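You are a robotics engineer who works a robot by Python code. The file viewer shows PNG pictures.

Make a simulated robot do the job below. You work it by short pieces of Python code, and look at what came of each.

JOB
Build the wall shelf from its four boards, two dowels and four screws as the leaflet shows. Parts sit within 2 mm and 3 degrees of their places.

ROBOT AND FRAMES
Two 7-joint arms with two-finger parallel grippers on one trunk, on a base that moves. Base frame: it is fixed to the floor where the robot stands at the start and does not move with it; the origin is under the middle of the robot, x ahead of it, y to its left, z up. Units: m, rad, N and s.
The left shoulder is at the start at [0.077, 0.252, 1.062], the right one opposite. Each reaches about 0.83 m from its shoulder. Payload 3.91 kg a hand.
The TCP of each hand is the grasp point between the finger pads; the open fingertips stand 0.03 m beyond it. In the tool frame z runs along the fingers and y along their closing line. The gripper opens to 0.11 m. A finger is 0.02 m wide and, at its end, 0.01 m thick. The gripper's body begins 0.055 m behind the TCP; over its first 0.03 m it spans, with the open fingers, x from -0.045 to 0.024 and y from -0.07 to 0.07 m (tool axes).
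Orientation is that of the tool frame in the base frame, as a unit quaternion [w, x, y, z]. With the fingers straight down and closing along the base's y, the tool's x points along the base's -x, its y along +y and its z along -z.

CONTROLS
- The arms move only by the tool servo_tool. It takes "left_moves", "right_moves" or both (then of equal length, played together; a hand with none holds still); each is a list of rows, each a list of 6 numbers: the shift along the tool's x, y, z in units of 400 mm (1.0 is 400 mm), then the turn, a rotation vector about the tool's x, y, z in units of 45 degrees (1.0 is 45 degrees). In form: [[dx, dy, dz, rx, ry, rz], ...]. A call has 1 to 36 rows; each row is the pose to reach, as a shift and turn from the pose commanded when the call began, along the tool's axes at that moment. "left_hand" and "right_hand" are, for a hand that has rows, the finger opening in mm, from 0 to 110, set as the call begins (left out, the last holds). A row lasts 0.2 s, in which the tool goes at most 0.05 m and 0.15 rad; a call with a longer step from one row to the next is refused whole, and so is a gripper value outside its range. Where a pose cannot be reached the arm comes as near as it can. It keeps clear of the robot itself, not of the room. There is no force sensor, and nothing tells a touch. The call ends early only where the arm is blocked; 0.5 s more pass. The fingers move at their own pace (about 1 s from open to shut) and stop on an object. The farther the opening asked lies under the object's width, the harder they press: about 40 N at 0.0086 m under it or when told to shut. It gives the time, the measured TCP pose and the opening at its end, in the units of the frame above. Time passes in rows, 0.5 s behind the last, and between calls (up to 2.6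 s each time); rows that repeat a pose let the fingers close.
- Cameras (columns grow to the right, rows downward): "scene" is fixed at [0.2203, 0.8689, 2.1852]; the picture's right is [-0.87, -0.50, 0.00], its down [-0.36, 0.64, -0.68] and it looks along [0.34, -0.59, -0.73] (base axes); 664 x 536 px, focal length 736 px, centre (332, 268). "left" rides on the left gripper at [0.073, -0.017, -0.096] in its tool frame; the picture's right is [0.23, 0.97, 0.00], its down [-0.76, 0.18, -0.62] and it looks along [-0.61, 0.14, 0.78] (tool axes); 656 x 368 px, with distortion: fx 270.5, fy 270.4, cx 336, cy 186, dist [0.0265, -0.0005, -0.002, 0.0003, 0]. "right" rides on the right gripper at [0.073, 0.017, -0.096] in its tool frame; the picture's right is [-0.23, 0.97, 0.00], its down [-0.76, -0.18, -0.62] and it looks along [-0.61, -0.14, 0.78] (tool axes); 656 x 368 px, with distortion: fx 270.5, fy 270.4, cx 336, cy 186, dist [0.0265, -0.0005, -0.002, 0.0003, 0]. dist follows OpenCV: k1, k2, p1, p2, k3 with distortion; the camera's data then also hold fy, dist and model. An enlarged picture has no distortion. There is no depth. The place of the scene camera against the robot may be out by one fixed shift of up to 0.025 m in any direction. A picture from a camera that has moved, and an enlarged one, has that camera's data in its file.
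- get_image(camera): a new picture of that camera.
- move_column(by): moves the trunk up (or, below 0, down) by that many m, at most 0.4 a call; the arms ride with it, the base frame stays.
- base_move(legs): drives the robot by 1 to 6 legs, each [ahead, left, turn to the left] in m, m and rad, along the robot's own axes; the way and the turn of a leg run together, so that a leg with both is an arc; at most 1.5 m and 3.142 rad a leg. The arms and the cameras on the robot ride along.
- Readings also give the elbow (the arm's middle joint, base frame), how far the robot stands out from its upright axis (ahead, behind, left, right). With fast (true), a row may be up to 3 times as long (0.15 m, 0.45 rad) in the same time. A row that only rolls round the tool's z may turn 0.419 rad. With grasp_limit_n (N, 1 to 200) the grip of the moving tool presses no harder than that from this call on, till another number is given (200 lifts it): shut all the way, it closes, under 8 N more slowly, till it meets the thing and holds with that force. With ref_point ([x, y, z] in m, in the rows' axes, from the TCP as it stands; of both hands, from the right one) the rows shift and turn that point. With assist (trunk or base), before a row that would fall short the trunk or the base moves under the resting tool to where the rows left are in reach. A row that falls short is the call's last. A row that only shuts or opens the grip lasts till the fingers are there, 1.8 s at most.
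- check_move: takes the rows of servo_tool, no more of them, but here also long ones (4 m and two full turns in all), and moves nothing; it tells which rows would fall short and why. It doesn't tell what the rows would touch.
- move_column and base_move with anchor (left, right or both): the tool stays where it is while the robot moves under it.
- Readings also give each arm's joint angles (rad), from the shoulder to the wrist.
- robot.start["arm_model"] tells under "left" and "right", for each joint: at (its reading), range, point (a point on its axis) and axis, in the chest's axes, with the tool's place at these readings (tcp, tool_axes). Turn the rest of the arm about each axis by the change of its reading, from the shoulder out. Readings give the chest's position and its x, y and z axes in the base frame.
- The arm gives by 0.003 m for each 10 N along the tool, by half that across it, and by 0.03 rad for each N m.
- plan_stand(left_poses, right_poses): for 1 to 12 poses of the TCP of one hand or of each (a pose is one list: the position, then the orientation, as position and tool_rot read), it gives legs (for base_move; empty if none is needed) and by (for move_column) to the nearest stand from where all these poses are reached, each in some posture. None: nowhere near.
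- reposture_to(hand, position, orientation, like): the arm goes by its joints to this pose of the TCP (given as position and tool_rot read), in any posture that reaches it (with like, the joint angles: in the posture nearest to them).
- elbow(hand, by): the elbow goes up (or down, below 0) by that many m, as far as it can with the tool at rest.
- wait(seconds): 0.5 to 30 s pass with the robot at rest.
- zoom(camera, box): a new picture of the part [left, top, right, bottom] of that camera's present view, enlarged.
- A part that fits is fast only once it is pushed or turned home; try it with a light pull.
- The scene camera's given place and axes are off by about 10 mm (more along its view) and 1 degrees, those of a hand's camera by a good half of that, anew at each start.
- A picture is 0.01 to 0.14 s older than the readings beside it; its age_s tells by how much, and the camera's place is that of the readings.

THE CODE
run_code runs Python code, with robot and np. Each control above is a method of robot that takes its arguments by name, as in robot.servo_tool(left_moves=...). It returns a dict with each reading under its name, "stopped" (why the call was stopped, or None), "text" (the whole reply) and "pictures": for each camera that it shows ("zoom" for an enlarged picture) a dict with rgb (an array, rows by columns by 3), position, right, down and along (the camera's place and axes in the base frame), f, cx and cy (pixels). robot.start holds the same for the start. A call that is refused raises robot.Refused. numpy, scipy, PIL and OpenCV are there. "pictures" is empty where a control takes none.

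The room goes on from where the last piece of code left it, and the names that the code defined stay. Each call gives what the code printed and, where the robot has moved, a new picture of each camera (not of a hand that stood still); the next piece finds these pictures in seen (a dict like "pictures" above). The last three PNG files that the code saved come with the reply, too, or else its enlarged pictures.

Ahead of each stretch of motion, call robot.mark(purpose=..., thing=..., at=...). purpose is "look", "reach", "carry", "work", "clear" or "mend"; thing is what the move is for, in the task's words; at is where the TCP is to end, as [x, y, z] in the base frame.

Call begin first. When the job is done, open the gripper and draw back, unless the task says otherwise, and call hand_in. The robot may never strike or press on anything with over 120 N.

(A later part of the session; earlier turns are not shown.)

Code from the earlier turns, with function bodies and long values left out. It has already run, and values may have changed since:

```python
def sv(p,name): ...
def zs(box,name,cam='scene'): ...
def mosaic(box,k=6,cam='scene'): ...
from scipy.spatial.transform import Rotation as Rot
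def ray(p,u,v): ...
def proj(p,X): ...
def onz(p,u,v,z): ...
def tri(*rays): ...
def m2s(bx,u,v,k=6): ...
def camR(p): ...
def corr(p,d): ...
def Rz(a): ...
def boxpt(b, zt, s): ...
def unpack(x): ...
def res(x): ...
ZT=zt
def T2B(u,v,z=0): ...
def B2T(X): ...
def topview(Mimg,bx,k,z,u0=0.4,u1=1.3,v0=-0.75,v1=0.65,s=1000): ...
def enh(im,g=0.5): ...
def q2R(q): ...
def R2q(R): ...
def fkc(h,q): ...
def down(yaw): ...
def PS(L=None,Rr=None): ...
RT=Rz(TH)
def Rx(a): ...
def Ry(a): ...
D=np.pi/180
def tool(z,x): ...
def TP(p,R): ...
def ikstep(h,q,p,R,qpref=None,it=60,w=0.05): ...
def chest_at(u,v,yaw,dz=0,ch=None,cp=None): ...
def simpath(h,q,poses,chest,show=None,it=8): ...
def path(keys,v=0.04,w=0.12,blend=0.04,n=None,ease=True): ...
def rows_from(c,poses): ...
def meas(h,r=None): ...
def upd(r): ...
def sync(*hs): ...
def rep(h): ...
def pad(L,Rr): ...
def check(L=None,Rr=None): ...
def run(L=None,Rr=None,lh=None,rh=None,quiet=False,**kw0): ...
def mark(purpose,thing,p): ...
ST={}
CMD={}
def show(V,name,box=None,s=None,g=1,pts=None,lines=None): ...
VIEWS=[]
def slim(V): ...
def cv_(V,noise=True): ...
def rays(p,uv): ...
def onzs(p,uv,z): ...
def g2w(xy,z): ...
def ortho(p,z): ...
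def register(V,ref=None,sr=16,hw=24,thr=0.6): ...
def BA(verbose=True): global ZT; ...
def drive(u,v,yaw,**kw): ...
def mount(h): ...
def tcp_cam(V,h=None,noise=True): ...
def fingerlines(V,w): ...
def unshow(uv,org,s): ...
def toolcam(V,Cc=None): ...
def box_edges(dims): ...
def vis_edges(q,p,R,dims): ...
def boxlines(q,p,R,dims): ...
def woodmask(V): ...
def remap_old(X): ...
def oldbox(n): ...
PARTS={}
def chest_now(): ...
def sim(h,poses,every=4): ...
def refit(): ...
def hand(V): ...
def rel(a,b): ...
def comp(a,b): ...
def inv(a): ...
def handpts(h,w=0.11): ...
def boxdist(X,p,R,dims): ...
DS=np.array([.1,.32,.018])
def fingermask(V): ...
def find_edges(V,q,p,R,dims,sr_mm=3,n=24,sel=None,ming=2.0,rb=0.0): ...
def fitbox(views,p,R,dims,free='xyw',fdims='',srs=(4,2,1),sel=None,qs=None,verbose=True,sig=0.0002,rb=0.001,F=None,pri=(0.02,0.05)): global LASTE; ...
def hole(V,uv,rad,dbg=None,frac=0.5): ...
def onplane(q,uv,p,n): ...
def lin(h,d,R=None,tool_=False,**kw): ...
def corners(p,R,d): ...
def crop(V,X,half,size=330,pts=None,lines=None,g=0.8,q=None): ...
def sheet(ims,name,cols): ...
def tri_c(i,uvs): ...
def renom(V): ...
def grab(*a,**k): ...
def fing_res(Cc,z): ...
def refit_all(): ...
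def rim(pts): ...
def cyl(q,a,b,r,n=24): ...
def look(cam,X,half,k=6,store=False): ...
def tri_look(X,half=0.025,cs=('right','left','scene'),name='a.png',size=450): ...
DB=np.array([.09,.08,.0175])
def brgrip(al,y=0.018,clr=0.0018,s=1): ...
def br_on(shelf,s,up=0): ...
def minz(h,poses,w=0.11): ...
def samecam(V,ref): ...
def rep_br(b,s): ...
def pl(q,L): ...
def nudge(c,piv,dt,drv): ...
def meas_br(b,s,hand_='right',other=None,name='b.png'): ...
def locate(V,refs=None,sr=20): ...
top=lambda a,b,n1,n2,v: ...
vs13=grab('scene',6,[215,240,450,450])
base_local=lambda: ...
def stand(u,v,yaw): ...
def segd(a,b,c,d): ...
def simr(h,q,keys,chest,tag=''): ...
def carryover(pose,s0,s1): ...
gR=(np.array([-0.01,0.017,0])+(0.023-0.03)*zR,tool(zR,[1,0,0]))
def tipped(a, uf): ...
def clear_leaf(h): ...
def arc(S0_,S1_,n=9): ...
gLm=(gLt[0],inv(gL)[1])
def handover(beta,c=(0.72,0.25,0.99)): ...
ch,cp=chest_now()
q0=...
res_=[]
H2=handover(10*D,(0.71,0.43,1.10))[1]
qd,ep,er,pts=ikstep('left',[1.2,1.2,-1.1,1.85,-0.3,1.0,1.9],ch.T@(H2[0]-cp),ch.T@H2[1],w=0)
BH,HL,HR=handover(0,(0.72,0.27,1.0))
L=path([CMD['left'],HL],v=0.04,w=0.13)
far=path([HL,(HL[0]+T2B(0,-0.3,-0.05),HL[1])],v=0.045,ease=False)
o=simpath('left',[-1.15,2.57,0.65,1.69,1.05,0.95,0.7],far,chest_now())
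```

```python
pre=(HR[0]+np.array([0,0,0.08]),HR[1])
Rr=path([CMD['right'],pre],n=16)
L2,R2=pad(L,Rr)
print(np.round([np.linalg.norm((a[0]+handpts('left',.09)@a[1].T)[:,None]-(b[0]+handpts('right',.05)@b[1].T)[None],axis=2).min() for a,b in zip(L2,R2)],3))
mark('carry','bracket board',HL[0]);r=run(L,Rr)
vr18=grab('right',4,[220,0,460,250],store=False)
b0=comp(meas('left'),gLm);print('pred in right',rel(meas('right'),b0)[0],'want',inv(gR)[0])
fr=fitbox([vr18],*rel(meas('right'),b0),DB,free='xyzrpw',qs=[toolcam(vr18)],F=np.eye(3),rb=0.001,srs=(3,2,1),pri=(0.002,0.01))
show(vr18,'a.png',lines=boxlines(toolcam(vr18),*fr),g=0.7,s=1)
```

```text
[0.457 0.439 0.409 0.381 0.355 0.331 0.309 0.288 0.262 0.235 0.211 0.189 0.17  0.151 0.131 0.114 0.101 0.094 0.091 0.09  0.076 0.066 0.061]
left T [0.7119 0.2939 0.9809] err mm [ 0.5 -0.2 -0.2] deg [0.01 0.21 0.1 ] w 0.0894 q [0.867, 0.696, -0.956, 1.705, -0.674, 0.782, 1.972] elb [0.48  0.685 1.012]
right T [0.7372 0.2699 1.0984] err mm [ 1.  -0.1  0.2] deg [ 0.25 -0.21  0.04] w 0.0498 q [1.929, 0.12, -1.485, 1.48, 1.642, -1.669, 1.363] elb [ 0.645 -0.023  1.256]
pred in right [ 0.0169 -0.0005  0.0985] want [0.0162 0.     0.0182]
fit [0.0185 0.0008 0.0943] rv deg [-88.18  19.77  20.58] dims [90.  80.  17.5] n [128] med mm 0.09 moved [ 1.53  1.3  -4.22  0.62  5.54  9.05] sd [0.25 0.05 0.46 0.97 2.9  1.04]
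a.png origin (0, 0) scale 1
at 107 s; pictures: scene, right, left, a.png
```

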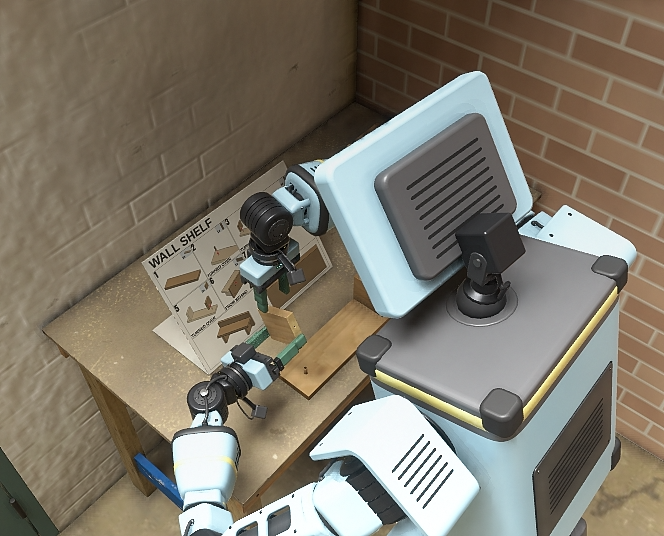

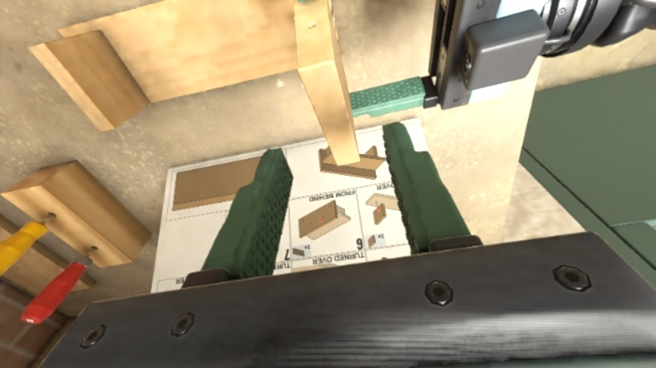

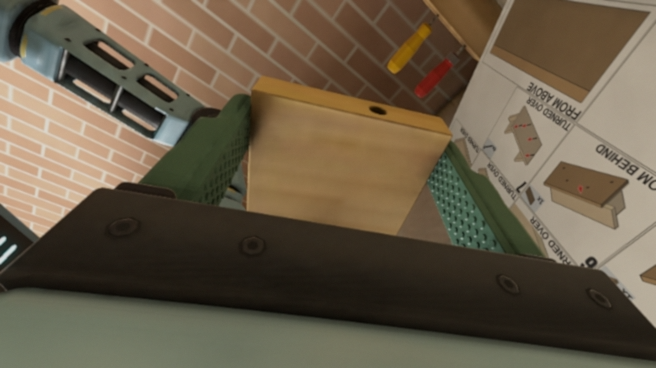

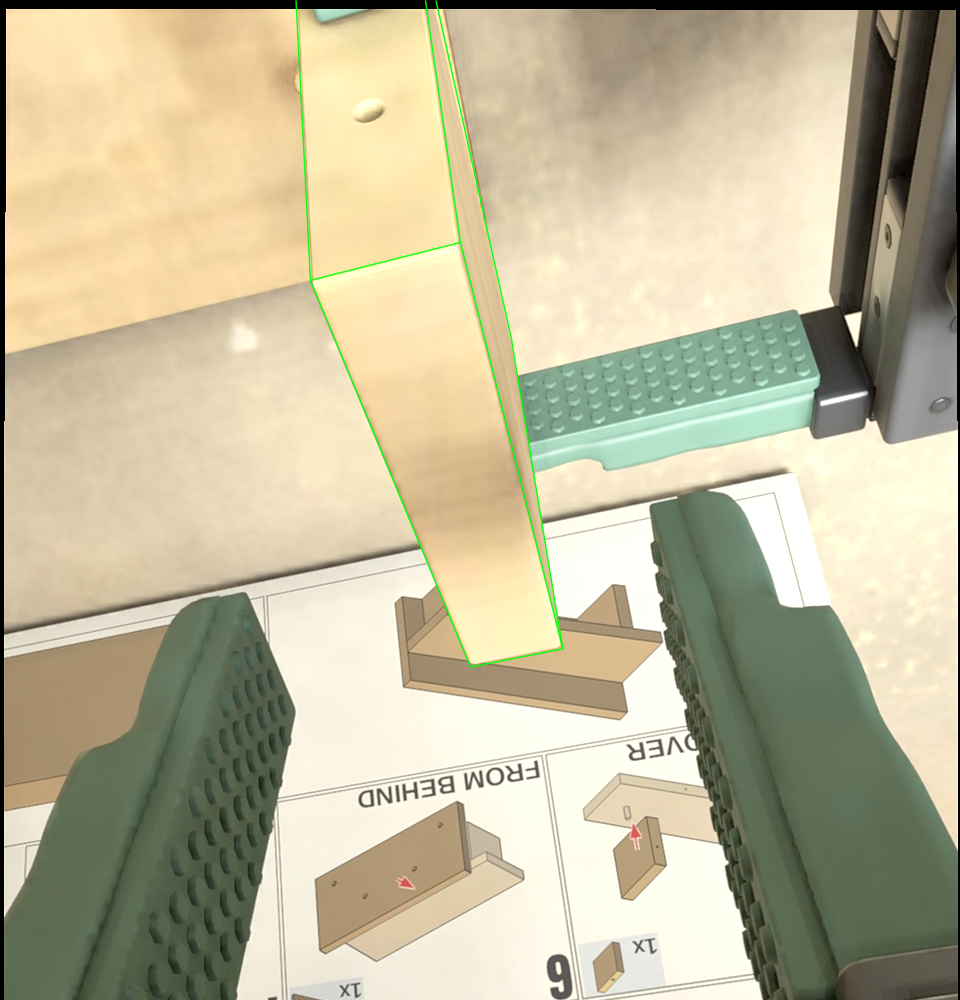

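```python
DB=np.array([.09,.08,.018])
fr=fitbox([vr18],*rel(meas('right'),b0),DB,free='xyzrpw',qs=[toolcam(vr18)],F=np.eye(3),rb=0.001,srs=(3,2,1),pri=(0.002,0.01))
Rr=lin('right',[0.0005,0.0006,0.0795],tool_=True,v=0.03)
mark('reach','bracket board',Rr[-1][0]);run(None,Rr)
run(None,[CMD['right']],rh=0)
assert 0.014<ST['right_width']<0.02
BinR=rel(meas('right'),comp(meas('left'),gLm));print(BinR[0],inv(gR)[0])
# left: withdraw to a low side view of the dowel; right: turn the bracket round and bring it over the dowel
PARTS['shelf']=(PARTS['shelf'][0],PARTS['shelf'][1],np.array([.1,.32,.018]));PARTS['shelf'][0][2]=ZT+.009;ps,Rs,ds=PARTS['shelf']
c0=CMD['left'];WL=TP([0.70,0.42,0.91],Rx(42*D)@tool([0,-1,0],[0,0,-1]))
L=[c0,c0]+path([c0,(c0[0]+T2B(0,0.07),c0[1]),WL],v=0.04,w=0.12)
FR=comp(br_on(PARTS['shelf'],1,0.027),inv(BinR));c1=CMD['right']
def yawlean(t):
    return Rot.from_rotvec(t*Rot.from_matrix(FR[1]@(Rz(np.pi)@c1[1]).T).as_rotvec()).as_matrix()@Rz(np.pi*t)@c1[1]
top_=FR[0]+np.array([0,0,0.03])
keys=[c1]+[(c1[0]+(top_-c1[0])*t,yawlean(t)) for t in(.25,.5,.75,1)]+[FR]
Rr=[c1]*4+path(keys,v=0.025,w=0.135,blend=0.015)
L2,R2=pad(L,Rr);print(len(L),len(Rr))
print('bracket-left hand',np.round([boxdist(a[0]+handpts('left',.11)@a[1].T,*comp(b,BinR),DB) for a,b in zip(L2,R2)],3))
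print('hands',np.round([np.linalg.norm((a[0]+handpts('left',.11)@a[1].T)[:,None]-(b[0]+handpts('right',.018)@b[1].T)[None],axis=2).min() for a,b in zip(L2,R2)],3))
print('bracket z',np.round([corners(*comp(b,BinR),DB)[:,2].min()-ZT for b in R2],3));print(minz('left',L))
sim('left',L,6);sim('right',Rr,6);print(check(L,Rr))
```

```text
fit [0.0168 0.0004 0.0974] rv deg [-88.21  19.18  19.77] dims [90. 80. 18.] n [132] med mm 0.075 moved [ -0.13   0.85  -1.12   1.39 -10.12   6.45] sd [0.21 0.05 0.38 0.88 2.57 1.09]
right T [0.7367 0.2704 1.0196] err mm [ 1.  -0.2  0.9] deg [ 0.26 -0.32  0.04] w 0.0498 q [1.81, 0.126, -1.574, 1.499, 1.534, -1.557, 1.37] elb [ 0.647 -0.025  1.214]
right T [0.7366 0.2703 1.0191] err mm [ 0.9 -0.3  0.4] deg [ 0.26 -0.32  0.04] w 0.0175 q [1.81, 0.126, -1.574, 1.499, 1.534, -1.557, 1.37] elb [ 0.646 -0.025  1.212]
[ 0.0162 -0.0006  0.0194] [0.0162 0.     0.0182]
13 31
bracket-left hand [0.01  0.01  0.01  0.026 0.056 0.066 0.074 0.083 0.093 0.103 0.114 0.122 0.125 0.126 0.126 0.125 0.126 0.127 0.129 0.132 0.133 0.133 0.134 0.135 0.137 0.139
 0.142 0.146 0.148 0.148 0.148]
hands [0.029 0.029 0.03  0.032 0.054 0.066 0.077 0.089 0.101 0.105 0.111 0.117 0.123 0.129 0.135 0.141 0.14  0.133 0.125 0.119 0.115 0.113 0.11  0.11  0.113 0.115
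 0.119 0.122 0.116 0.105 0.102]
bracket z [0.144 0.144 0.144 0.144 0.143 0.14  0.137 0.133 0.13  0.126 0.123 0.12  0.116 0.113 0.11  0.107 0.104 0.101 0.098 0.095 0.093 0.09  0.088 0.085 0.083 0.081
 0.079 0.077 0.069 0.051 0.045]
[0.089 0.089 0.089 0.089 0.088 0.086 0.084 0.084 0.085 0.087 0.089 0.084 0.083]
   left 0 [ 0.89  0.71 -1.    1.71 -0.63  0.77  1.94] 0.0 elb [0.48 0.69 1.01] wr [0.71 0.48 0.98]
   left 6 [ 1.05  0.95 -1.18  1.71 -0.6   0.86  1.81] 0.0 elb [0.47 0.74 1.08] wr [0.71 0.57 1.  ]
   left 12 [ 1.28  1.03 -1.42  1.84 -1.17  0.8   2.  ] 0.0 elb [0.48 0.76 1.12] wr [0.7  0.56 1.04]
   left 12 [ 1.28  1.03 -1.42  1.84 -1.17  0.8   2.  ] 0.0 elb [0.48 0.76 1.12] wr [0.7  0.56 1.04]
   right 0 [ 1.84  0.12 -1.61  1.5   1.57 -1.53  1.37] 0.0 elb [ 0.65 -0.02  1.22] wr [0.74 0.27 1.21]
   right 6 [ 1.86  0.13 -1.65  1.49  1.63 -1.49  1.09] 0.0 elb [ 0.65 -0.03  1.23] wr [0.74 0.27 1.2 ]
   right 12 [ 1.81  0.14 -1.65  1.46  1.69 -1.51  0.25] 0.0 elb [ 0.65 -0.03  1.21] wr [0.75 0.26 1.18]
   right 18 [ 1.75  0.16 -1.65  1.42  1.74 -1.54 -0.59] 0.0 elb [ 0.64 -0.04  1.19] wr [0.76 0.25 1.16]
   right 24 [ 1.69  0.16 -1.64  1.37  1.79 -1.57 -1.43] 0.0 elb [ 0.64 -0.04  1.17] wr [0.77 0.24 1.13]
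   right 30 [ 1.6   0.14 -1.65  1.28  1.77 -1.58 -2.  ] 0.0 elb [ 0.64 -0.03  1.14] wr [0.78 0.23 1.08]
   right 30 [ 1.6   0.14 -1.65  1.28  1.77 -1.58 -2.  ] 0.0 elb [ 0.64 -0.03  1.14] wr [0.78 0.23 1.08]
every row is in reach
at 110 s; pictures: scene, right
```

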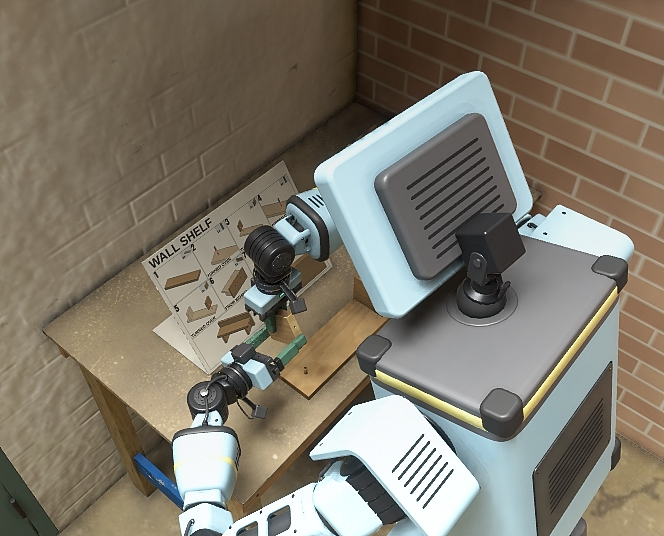

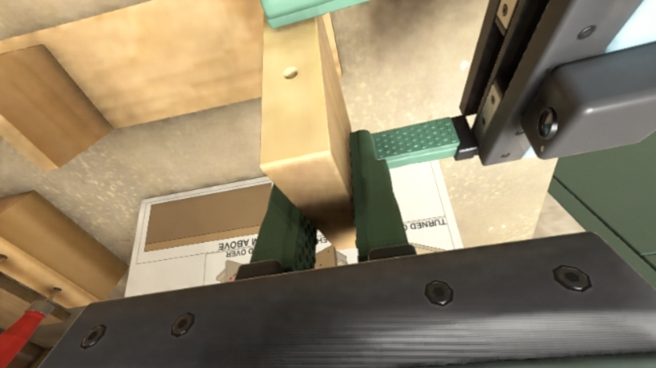

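```python
mark('carry','bracket board',FR[0]);r=run(L,Rr,lh=110)
vs19=grab('scene',6,[255,280,400,410]);vl19=grab('left',4,[200,0,460,230]);vr19=grab('right',4,[100,0,560,250])
show(vs19,'a.png',s=1.1,g=0.8);show(vl19,'b.png',s=1,g=0.7);show(vr19,'c.png',g=0.7)
```

```text
left T [0.6999 0.4191 0.9106] err mm [-0.1 -0.9  0.6] deg [ 0.12 -0.13 -0.08] w 0.11 q [1.075, 1.002, -1.159, 1.843, -1.293, 0.909, 2.056] elb [0.467 0.757 1.093]
right T [0.6993 0.2334 0.9102] err mm [-1.  -0.1  0.8] deg [ 0.13 -0.2  -0.16] w 0.0175 q [1.52, 0.148, -1.531, 1.285, 1.669, -1.656, -1.984] elb [ 0.626 -0.033  1.12 ]
a.png origin (0, 0) scale 1.1
b.png origin (0, 0) scale 1
c.png origin (0, 0) scale 0.7609
at 116 s; pictures: scene, right, left, a.png, b.png, c.png
```

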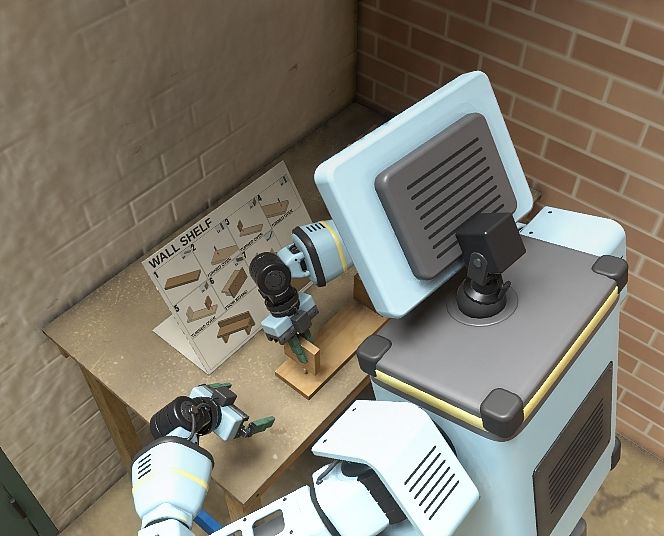

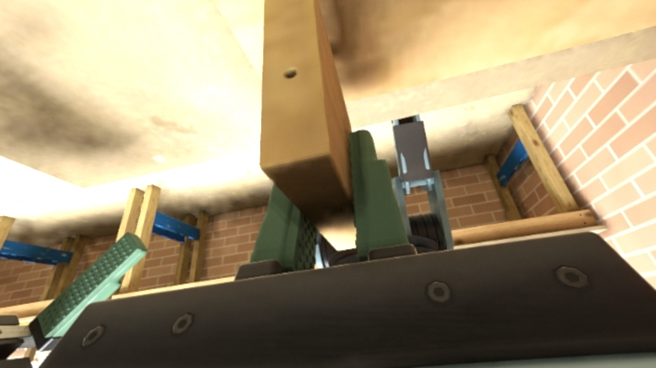

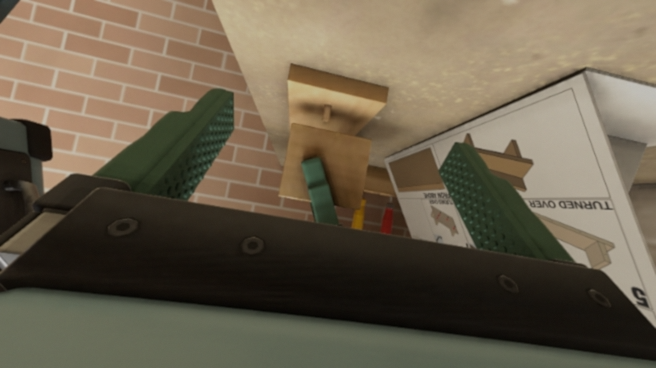

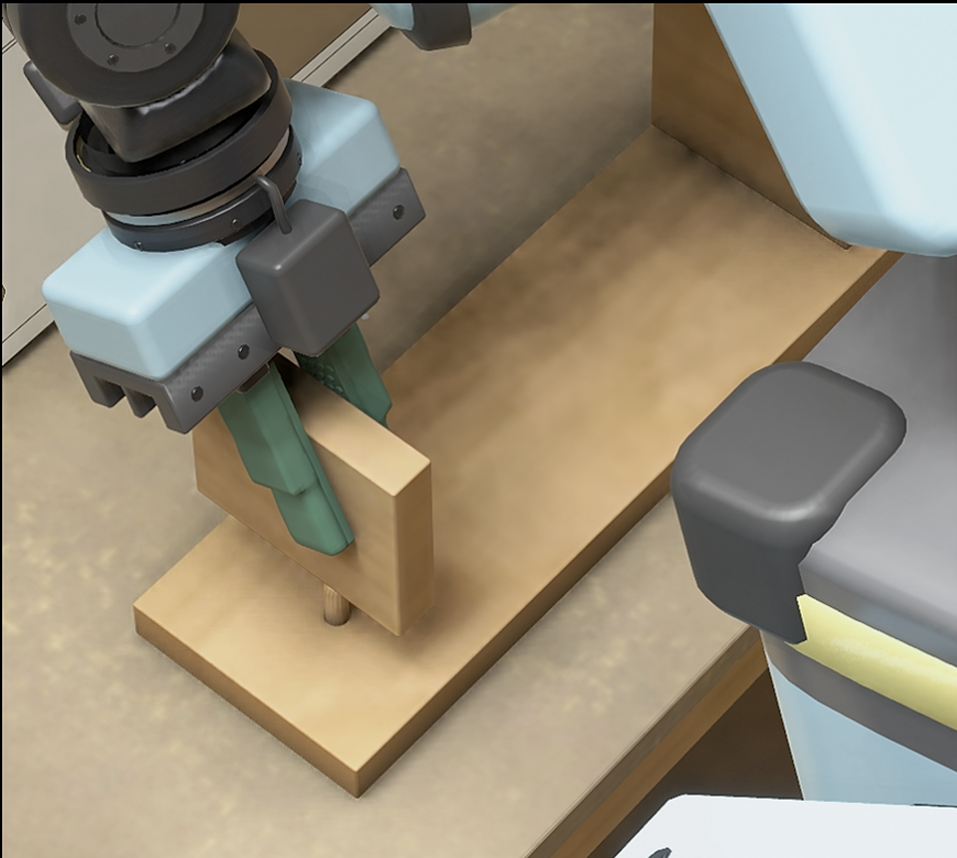

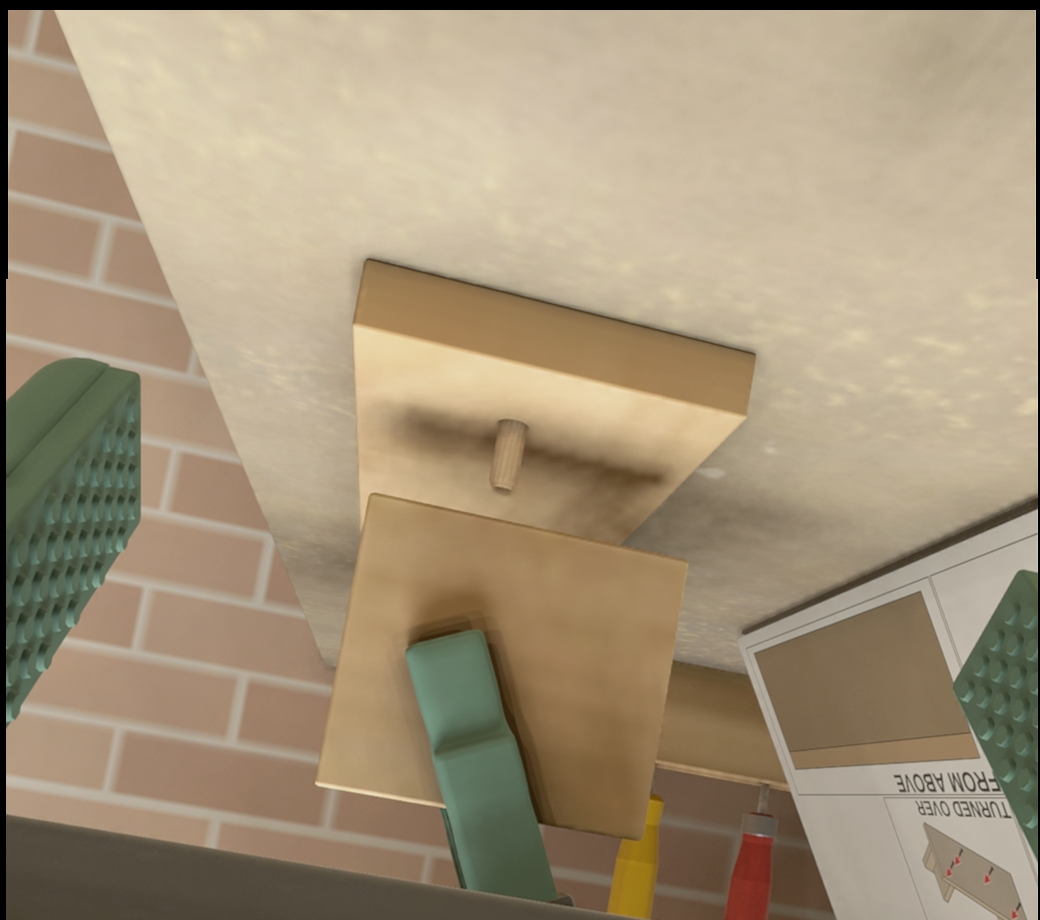

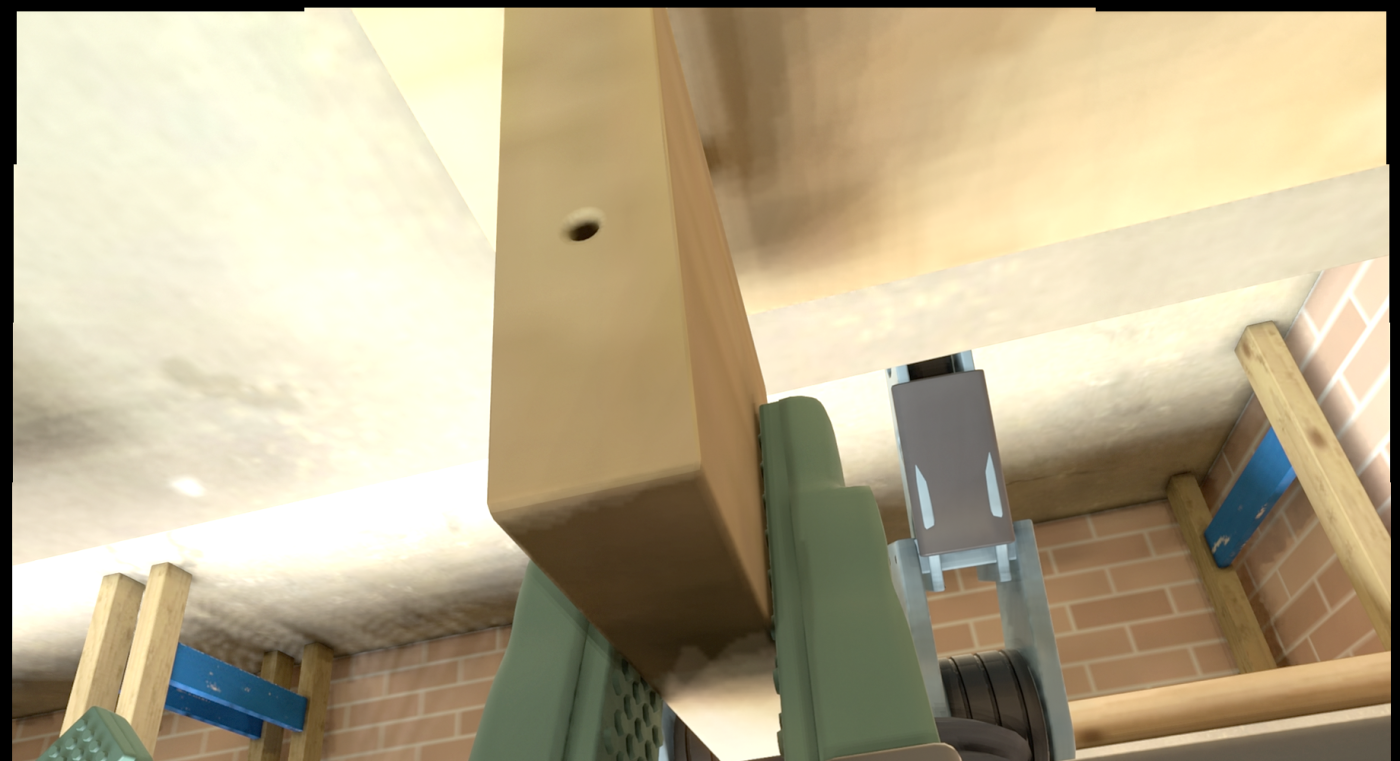

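```python
register(vl19,thr=0.5);register(vl19,vs13,thr=0.5);BA();hand(vl19)
notright=lambda a,b,n1,n2,v: not(a[1]<0 and b[1]<0)
PARTS['shelf']=fitbox([vs19,vl19],*PARTS['shelf'],free='xyw',rb=0.0013,srs=(2,1),sel=notright);ps,Rs,ds=PARTS['shelf']
b0=comp(meas('right'),BinR);rep_br(b0,1)
b1=fitbox([vs19,vl19],*b0,DB,free='xyzrpw',rb=0.001,srs=(3,2,1));e1,r1=rep_br(b1,1)
bt=fitbox([vr19],*BinR,DB,free='xyzrpw',qs=[toolcam(vr19)],F=np.eye(3),rb=0.001,srs=(3,2,1),pri=(0.002,0.01));b2=comp(tcp_cam(vr19),bt[:2]);rep_br(b2,1)
H1=ps+Rs@np.array([-.005,.119,0.009])
def wl(q,p,R,d): return [(p+R@(a*d/2),p+R@(b*d/2)) for a,b,*_ in vis_edges(q,p,R,d)]
sheet([crop(V,b1[0]-[0,0,.03],0.075,size=650,lines=wl(cv_(V),*b1)+wl(cv_(V),ps,Rs,ds)+cyl(cv_(V),H1,H1+[0,0,.0175],.004))[0] for V in(vs19,vl19)],'b.png',2)
c,ax=hole(vr19,unshow((583,226),(0,0),.7609),26,'a.png',frac=0.9)
print('pilot in bracket',bt[1].T@(onplane(toolcam(vr19),unshow((583,224.5),(0,0),.7609),bt[0]+bt[1][:,0]*.045,bt[1][:,0])-bt[0]))
```

```text
view 39 left ref 0 matches 103 inl 68 rms mm 0.142 mean shift mm [0.5294 0.132 ]
view 39 left ref 29 matches 113 inl 86 rms mm 0.127 mean shift mm [0.6075 0.1678]
scene [  2.69   8.92  18.58 -15.6   -5.07  -0.  ] +- [0.53 0.33 0.7  0.15 0.32 0.28]
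left [-4.33  5.95  6.09 -0.04 -6.18 -1.78] +- [0.16 0.16 0.25 0.53 0.56 0.55]
right [ 1.65 -1.78  5.63  8.56 -7.39  3.68] +- [0.19 0.19 0.32 0.67 0.65 0.64]
ZT 0.7999 +- 0.00022 rms 0.61
  v 13 right tcp noise mm [-0.91  0.47 -0.21] mrad [-0.2 -0.2  0.1]
  v 14 left tcp noise mm [ 0.23 -0.22 -0.65] mrad [ 0.3 -0.5  1.9]
  v 19 right tcp noise mm [-0.34 -0.1  -0.18] mrad [ 0.   1.  -1.1]
  v 28 right tcp noise mm [-0.03  0.11  0.37] mrad [-1.1  0.1 -0.2]
  v 30 left tcp noise mm [0.14 0.22 0.7 ] mrad [ 0.5  0.7 -1.1]
  v 35 right tcp noise mm [ 0.2  -0.01 -0.58] mrad [ 0.9 -1.2 -0.3]
  v 37 left tcp noise mm [-0.53  0.08  0.33] mrad [1.  1.1 0.1]
  v 39 left tcp noise mm [-0.1  -0.05  0.11] mrad [-0.2  0.4 -0.1]
tcp fit [0.6996 0.4191 0.9107] fit-cmd mm [-0.39 -0.88  0.71] cam-cmd [-0.28 -0.83  0.61] read-cmd [-0.11 -0.89  0.6 ] rot fit-cmd deg [ 0.09 -0.18 -0.12]
fit [0.6998 0.1151 0.8089] rv deg [ 0.    0.   -0.85] dims [100. 320.  18.] n [110, 88] med mm 0.176 moved [-0.08  0.1  -0.41] sd [0.04 0.07 0.41]
hole vs dowel base mm [-0.76 -0.02 27.75] rot deg [ 0.14 -0.2  -0.13]
fit [0.7062 0.2329 0.887 ] rv deg [89.64 -0.72 -0.54] dims [90. 80. 18.] n [126, 117] med mm 0.132 moved [ 0.51 -0.93  1.24 -8.57  1.48  3.18] sd [0.04 0.05 0.04 1.16 0.97 1.35]
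hole vs dowel base mm [-0.28 -1.32 29.  ] rot deg [-0.36 -0.12  0.05]
fit [ 0.0158 -0.0001  0.0182] rv deg [-88.17  19.57  20.01] dims [90. 80. 18.] n [71] med mm 0.032 moved [-0.36  0.56 -1.23 -0.15 -1.82  4.14] sd [0.17 0.07 0.24 1.   4.07 2.36]
hole vs dowel base mm [-0.47 -0.8  28.51] rot deg [ 0.05 -0.07 -0.25]
a.png origin (658, 224) scale 2.4038
pilot in bracket [0.045  0.0104 0.0001]
at 116 s; pictures: b.png, a.png
```

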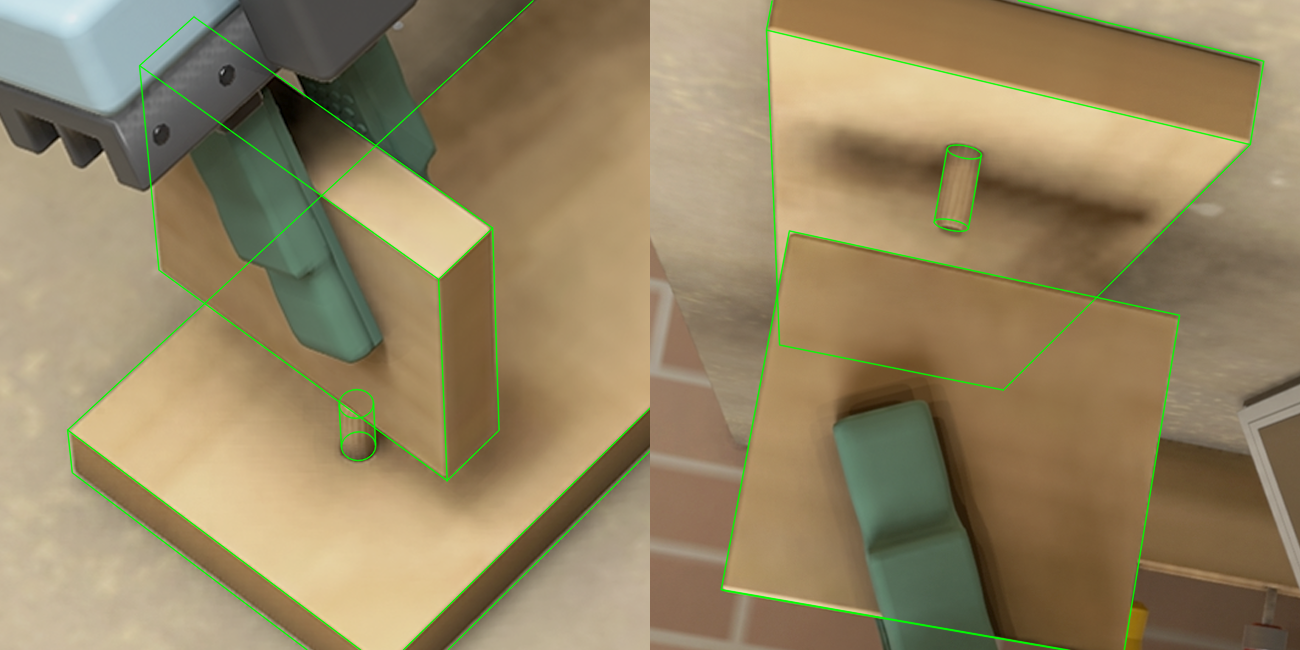

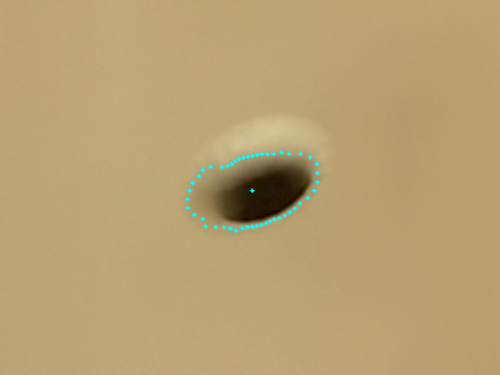

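```python
piv=H1+np.array([0,0,0.028])
a=nudge(CMD['right'],piv,Rs@np.array([0.00035,0.0009,-0.0065]),Rs@np.array([0,0.1,0.1])*D)
b=(a[0]-np.array([0,0,0.011]),a[1])
mark('work','bracket board',b[0]);r=run(None,[a,a]+path([a,b],v=0.0035,ease=False))
def meas_br2(s=1):
    vs_=grab('scene',6,[255,300,380,410],store=False);vl_=locate(grab('left',4,[200,0,460,230]),(vs13,))
    PARTS['shelf']=fitbox([vs_,vl_],*PARTS['shelf'],free='xyw',rb=0.0013,srs=(3,2,1),sel=notright);ps,Rs,ds=PARTS['shelf']
    b0=comp(meas('right'),bt[:2])
    b1=fitbox([vs_,vl_],*b0,DB,free='xyzrpw',rb=0.001,srs=(3,2,1));rep_br(b1,s)
    sheet([crop(V,b1[0]-[0,0,.03],0.065,size=650)[0] for V in(vs_,vl_)],'b.png',2);return b1
b1=meas_br2()
```

```text
right T [0.7003 0.2339 0.8961] err mm [-0.5 -0.5  4.2] deg [ 0.35 -0.05  0.28] w 0.0175 q [1.497, 0.133, -1.539, 1.248, 1.651, -1.644, -2.018] elb [ 0.626 -0.026  1.114]
view 41 left ref 29 matches 111 inl 81 rms mm 0.153 mean shift mm [0.4563 0.1144]
located [-0.1 -0.1  0.  -0.4 -0.1 -0.3]
fit [0.6997 0.1153 0.8089] rv deg [ 0.    0.   -0.76] dims [100. 320.  18.] n [100, 84] med mm 0.179 moved [-0.06  0.2   1.46] sd [0.06 0.06 0.54]
fit [0.7066 0.234  0.872 ] rv deg [89.57 -0.38 -0.26] dims [90. 80. 18.] n [128, 105] med mm 0.139 moved [ -0.22   0.1   -0.85 -11.67  -3.88   4.34] sd [0.04 0.05 0.07 1.02 1.33 1.19]
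hole vs dowel base mm [ 0.29 -0.52 14.06] rot deg [-0.42 -0.08  0.36]
at 118 s; pictures: scene, right, b.png
```

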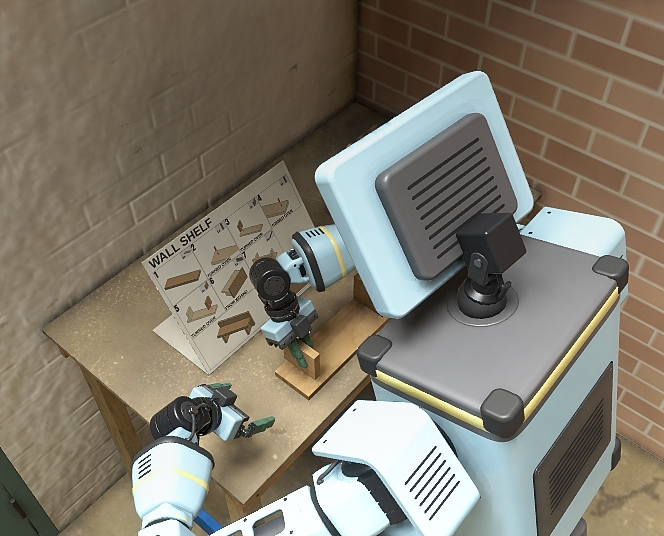

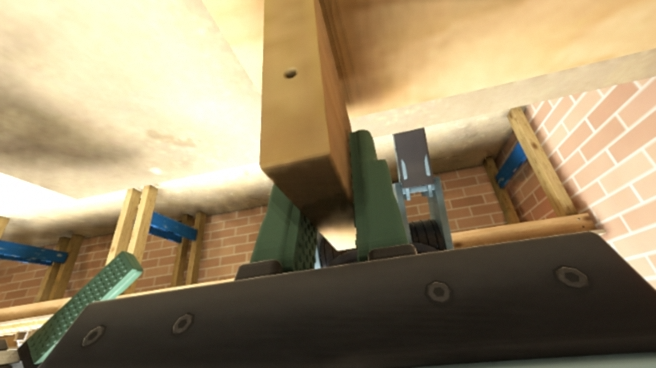

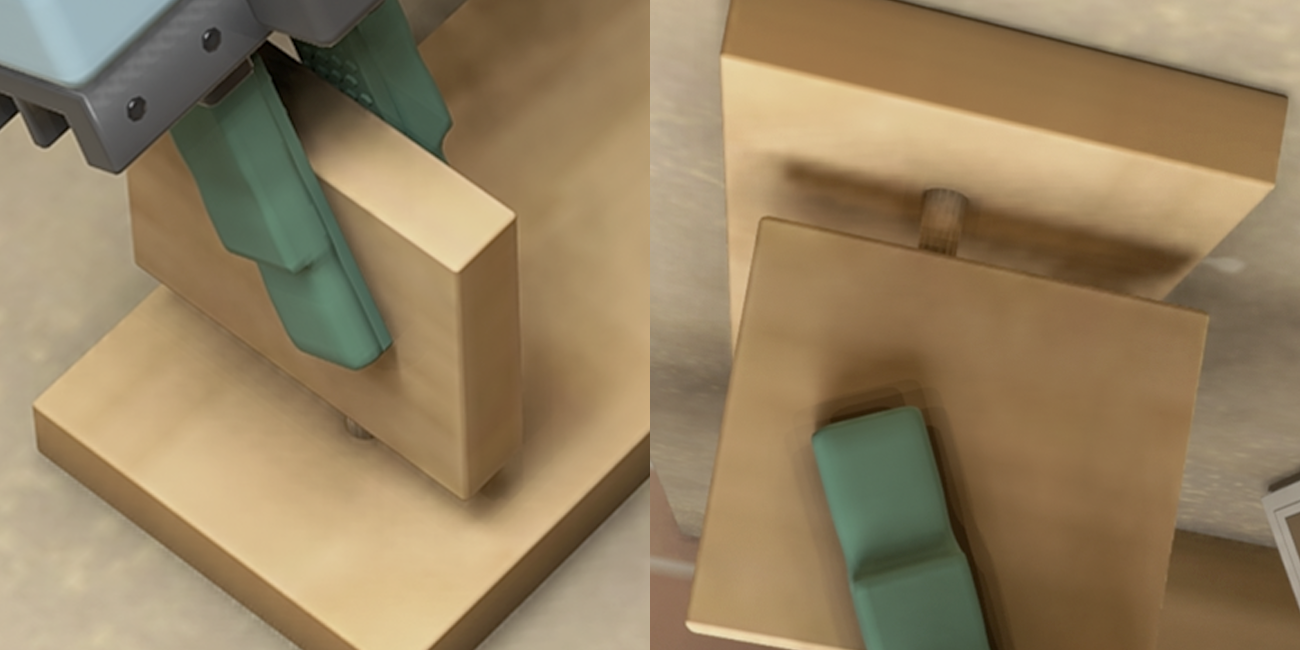

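```python
c0=CMD['right']
b=nudge(c0,H1,Rs@np.array([-0.0025,0,-0.029]),np.array([0,0,-0.3*D]))
mark('work','bracket board',b[0]+np.array([0,0,0.015]));r=run(None,path([c0,b],v=0.004,ease=False))
V=grab('right',4,[220,0,400,250],store=False);bt=fitbox([V],*bt,free='xyzrpw',qs=[toolcam(V)],F=np.eye(3),rb=0.001,srs=(6,3,1),pri=(0.005,0.02))
b1=meas_br2()
```

```text
right T [0.7004 0.2337 0.8775] err mm [ 2.2 -0.7 14.6] deg [ 0.26 -0.18  0.13] w 0.0177 q [1.484, 0.12, -1.567, 1.211, 1.646, -1.609, -2.04] elb [ 0.621 -0.023  1.11 ]
fit [0.0193 0.0022 0.0145] rv deg [-84.77  12.69  12.58] dims [90. 80. 18.] n [38] med mm 0.007 moved [   3.53    2.23   -3.73   72.75 -156.14  -22.89] sd [ 0.72  0.96  2.8   8.32 10.04 14.56]
view 42 left ref 29 matches 103 inl 79 rms mm 0.17 mean shift mm [ 1.4701 -0.1918]
located [ 0.2  0.3  0.3 -0.4 -0.6 -0.5]
fit [0.6998 0.1153 0.8089] rv deg [ 0.    0.   -0.79] dims [100. 320.  18.] n [105, 86] med mm 0.173 moved [ 0.07  0.07 -0.5 ] sd [0.06 0.06 0.52]
fit [0.7085 0.2319 0.8573] rv deg [94.78  2.99 -4.38] dims [90. 80. 18.] n [98, 42] med mm 0.259 moved [ -3.27   0.49   1.21   5.48 -75.93  11.16] sd [0.09 0.09 0.14 2.73 3.03 1.64]
hole vs dowel base mm [-1.19  0.97  0.5 ] rot deg [ 4.8   4.68 -0.08]
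at 120 s; pictures: scene, right, b.png
```

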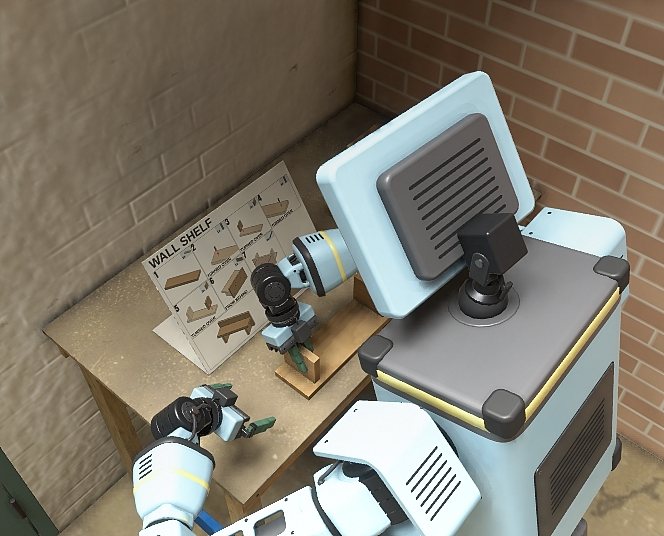

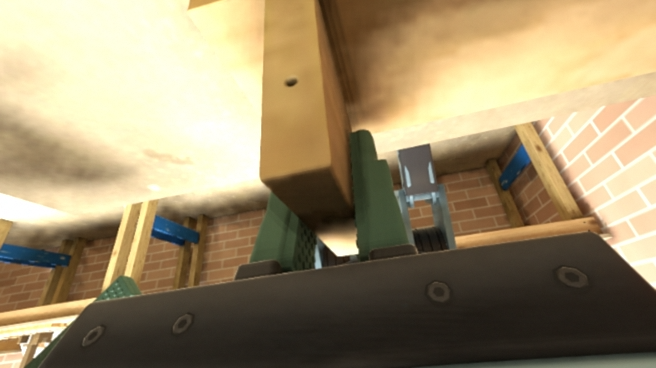

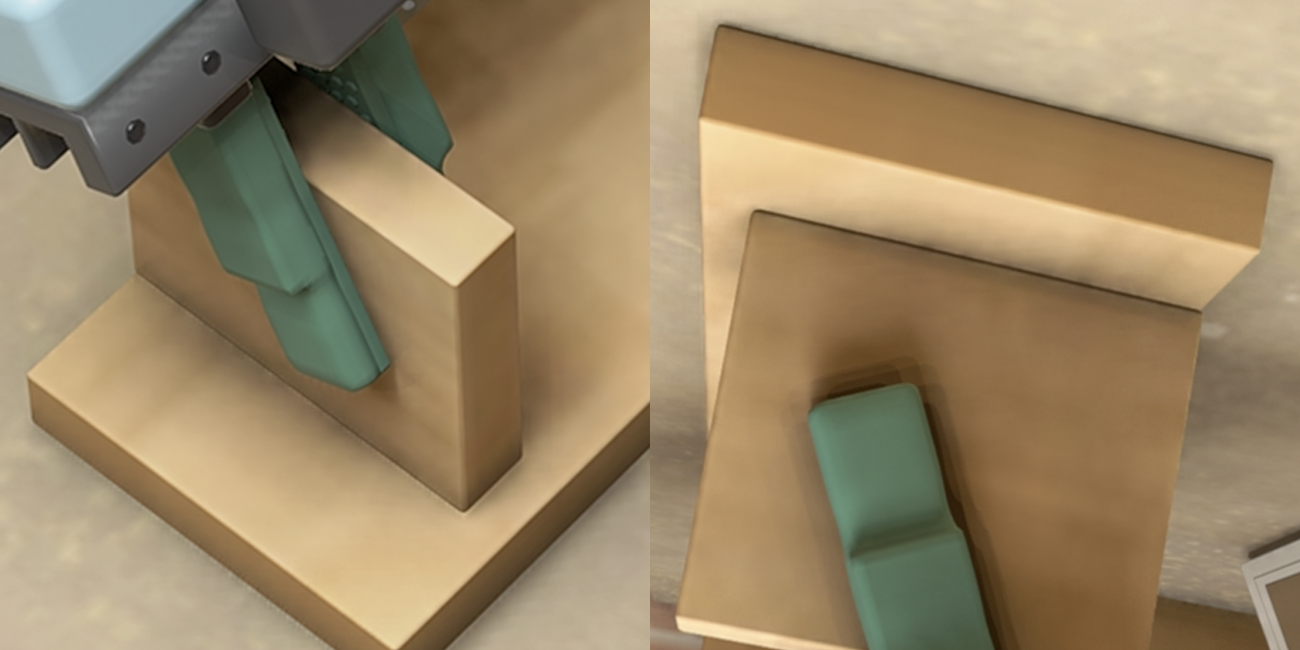

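```python
ps,Rs,ds=PARTS['shelf']
vs_=grab('scene',6,[255,300,380,410],store=False);vl_=VIEWS[-1]
b1=fitbox([vs_,vl_],*br_on(PARTS['shelf'],1),DB,free='xyzrpw',rb=0.001,srs=(2,1.5,1),sel=top);rep_br(b1,1)
b1=fitbox([vs_,vl_],*br_on(PARTS['shelf'],1),DB,free='zw',rb=0.001,srs=(2,1.5,1),sel=top);rep_br(b1,1)
V6=look('left',H1,0.06)
sheet([crop(V6,H1+T2B(d,0.009),0.012,size=450)[0] for d in(-0.03,0.01,0.05)],'a.png',3)
```

```text
fit [0.7066 0.234  0.8578] rv deg [89.4  -0.65 -0.45] dims [90. 80. 18.] n [102, 91] med mm 0.125 moved [  0.13  -0.2   -0.17 -10.52  -2.07   1.59] sd [0.05 0.07 0.07 1.8  1.32 1.36]
hole vs dowel base mm [ 0.22 -0.64 -0.19] rot deg [-0.6  -0.13  0.09]
fit [0.7065 0.2343 0.8578] rv deg [90.  -0.7 -0.7] dims [90. 80. 18.] n [102, 91] med mm 0.193 moved [-0.17 -1.62] sd [0.06 1.66]
hole vs dowel base mm [ 0.    0.02 -0.17] rot deg [ 0.    0.   -0.09]
at 120 s; pictures: a.png
```

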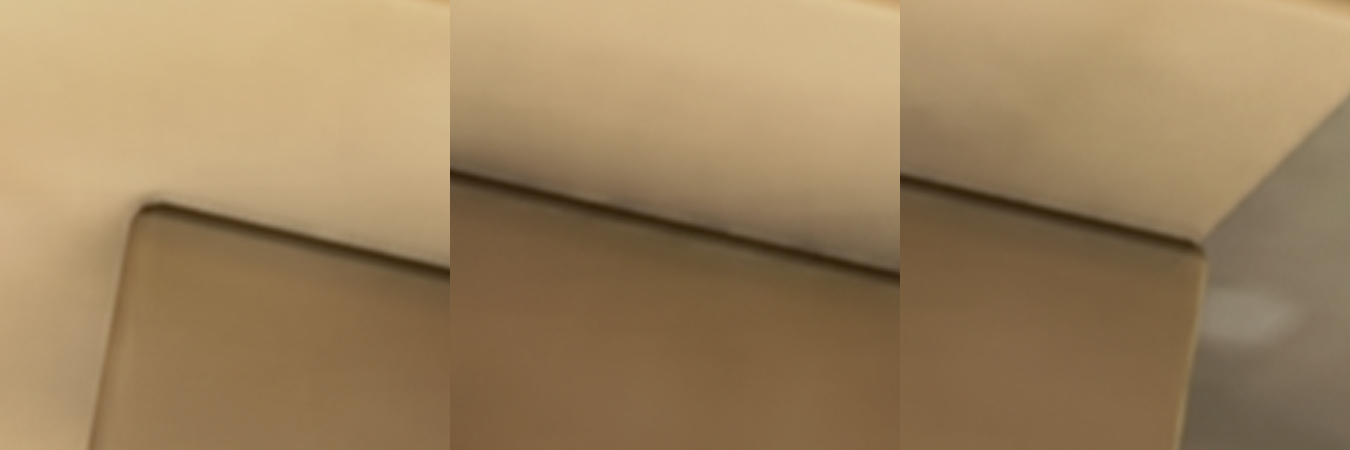

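```python
m=meas('right');ps,Rs,ds=PARTS['shelf']
gS=rel((ps,Rs),m);print(gS[0])
e0=ps+Rs@np.array([-.05,0,-.009]);e0[2]=ZT
UF=0.80;AF=97.0*D
def tip_pose(a,du):
    R=Rs@Ry(-a);o=e0+Rs@np.array([du,0,0])
    if a<=np.pi/2: return o-R@np.array([-.05,0,-.009]),R
    return o+Rs@np.array([-.018,0,0])-R@np.array([-.05,0,.009]),R
DU=UF-B2T(e0)[0]
N=22;ts=np.linspace(0,1,N+1)[1:];sm=lambda t:t*t*(3-2*t)
tr=lambda t,ta=0.2:(t*t/(2*ta) if t<ta else (1-ta-(1-t)**2/(2*ta) if t>1-ta else t-ta/2))/(1-ta)
SP=[tip_pose(AF*tr(t),DU*sm(np.clip((t-0.2)/0.72,0,1))) for t in ts]
m0=(m[0]+T2B(0,0.0004,-0.0005),m[1]);gS=rel((ps,Rs),m0)
Rr=[comp(s,gS) for s in SP]
print([np.round(B2T(p)[[0,2]],3).tolist() for p,R in Rr]);print(minz('right',Rr,0.018))
print('far reach',np.round([max((corners(*s,DS)@RT)[:,0]) for s in SP],3))
sim('right',Rr,4);t=check(None,[m0]+Rr);print(t)
```

```text
[-0.001   0.1184  0.0686]
[[0.7, 0.877], [0.697, 0.879], [0.693, 0.881], [0.686, 0.884], [0.679, 0.887], [0.674, 0.889], [0.672, 0.891], [0.672, 0.891], [0.674, 0.891], [0.678, 0.89], [0.683, 0.888], [0.688, 0.885], [0.695, 0.881], [0.701, 0.877], [0.707, 0.872], [0.712, 0.866], [0.716, 0.86], [0.719, 0.853], [0.721, 0.847], [0.721, 0.844], [0.72, 0.842], [0.719, 0.841]]
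[0.046 0.048 0.05  0.053 0.056 0.059 0.061 0.06  0.06  0.058 0.056 0.054 0.051 0.047 0.044 0.039 0.035 0.03  0.026 0.022 0.017 0.016]
far reach [0.752 0.752 0.752 0.75  0.749 0.75  0.752 0.757 0.762 0.768 0.775 0.781 0.787 0.793 0.797 0.8   0.801 0.799 0.8   0.802 0.802 0.802]
   right 0 [ 1.5   0.12 -1.6   1.22  1.67 -1.58 -2.03] 0.0 elb [ 0.62 -0.03  1.11] wr [0.78 0.23 1.05]
   right 4 [ 1.57  0.22 -1.69  1.57  1.48 -1.43 -1.76] 0.0 elb [ 0.63 -0.06  1.13] wr [0.71 0.23 1.07]
   right 8 [ 1.61  0.24 -1.78  1.84  1.06 -1.41 -1.44] 0.0 elb [ 0.63 -0.07  1.14] wr [0.63 0.24 1.08]
   right 12 [ 1.52  0.23 -1.85  1.91  0.57 -1.52 -1.28] 0.0 elb [ 0.62 -0.06  1.11] wr [0.59 0.24 1.04]
   right 16 [ 1.24  0.24 -1.79  1.83 -0.06 -1.61 -1.35] 0.0 elb [ 0.58 -0.06  1.03] wr [0.56 0.24 0.97]
   right 20 [ 0.83  0.24 -1.5   1.7  -0.67 -1.45 -1.55] 0.0 elb [ 0.49 -0.06  0.95] wr [0.54 0.24 0.9 ]
   right 21 [ 0.77  0.23 -1.43  1.69 -0.73 -1.41 -1.59] 0.0 elb [ 0.47 -0.06  0.94] wr [0.54 0.24 0.9 ]
every row is in reach
at 120 s; pictures: scene
```

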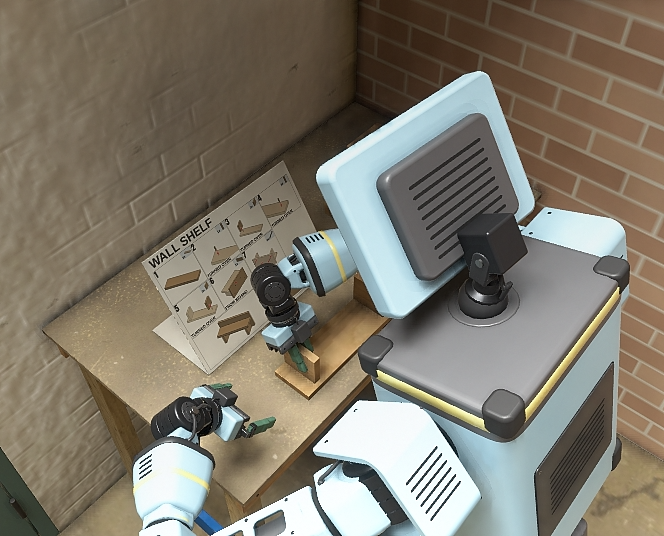

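```python
mark('carry','shelf with brackets',Rr[-1][0])
r=run(None,path([CMD['right'],m0],n=3,ease=False)+Rr)
vs20=grab('scene',6,[230,250,400,390]);vl20=grab('left',4,[200,0,520,240]);vr20=grab('right',3,[0,0,656,270])
SH=SP[-1]
def unit_lines(q,SH):
    L_=boxlines(q,*SH,DS)
    for s in(-1,1): L_+=boxlines(q,*comp(SH,(np.array([.005,s*.119,.049]),Rx(90*D))),DB)
    return L_
show(vs20,'a.png',lines=unit_lines(cv_(vs20),SH),s=1.1);show(vl20,'b.png',lines=unit_lines(cv_(vl20),SH),s=1);show(vr20,'c.png',lines=unit_lines(cv_(vr20),SH))
```

```text
right T [0.719  0.2348 0.8414] err mm [-0.   0.9  0.1] deg [ 0.19  0.04 -0.02] w 0.0176 q [1.422, 0.061, -2.213, 1.7, -0.112, -1.721, -0.932] elb [ 0.608 -0.01   1.073]
a.png origin (0, 0) scale 1.1
b.png origin (0, 0) scale 1
c.png origin (0, 0) scale 0.7114
at 125 s; pictures: scene, right, a.png, b.png, c.png
```

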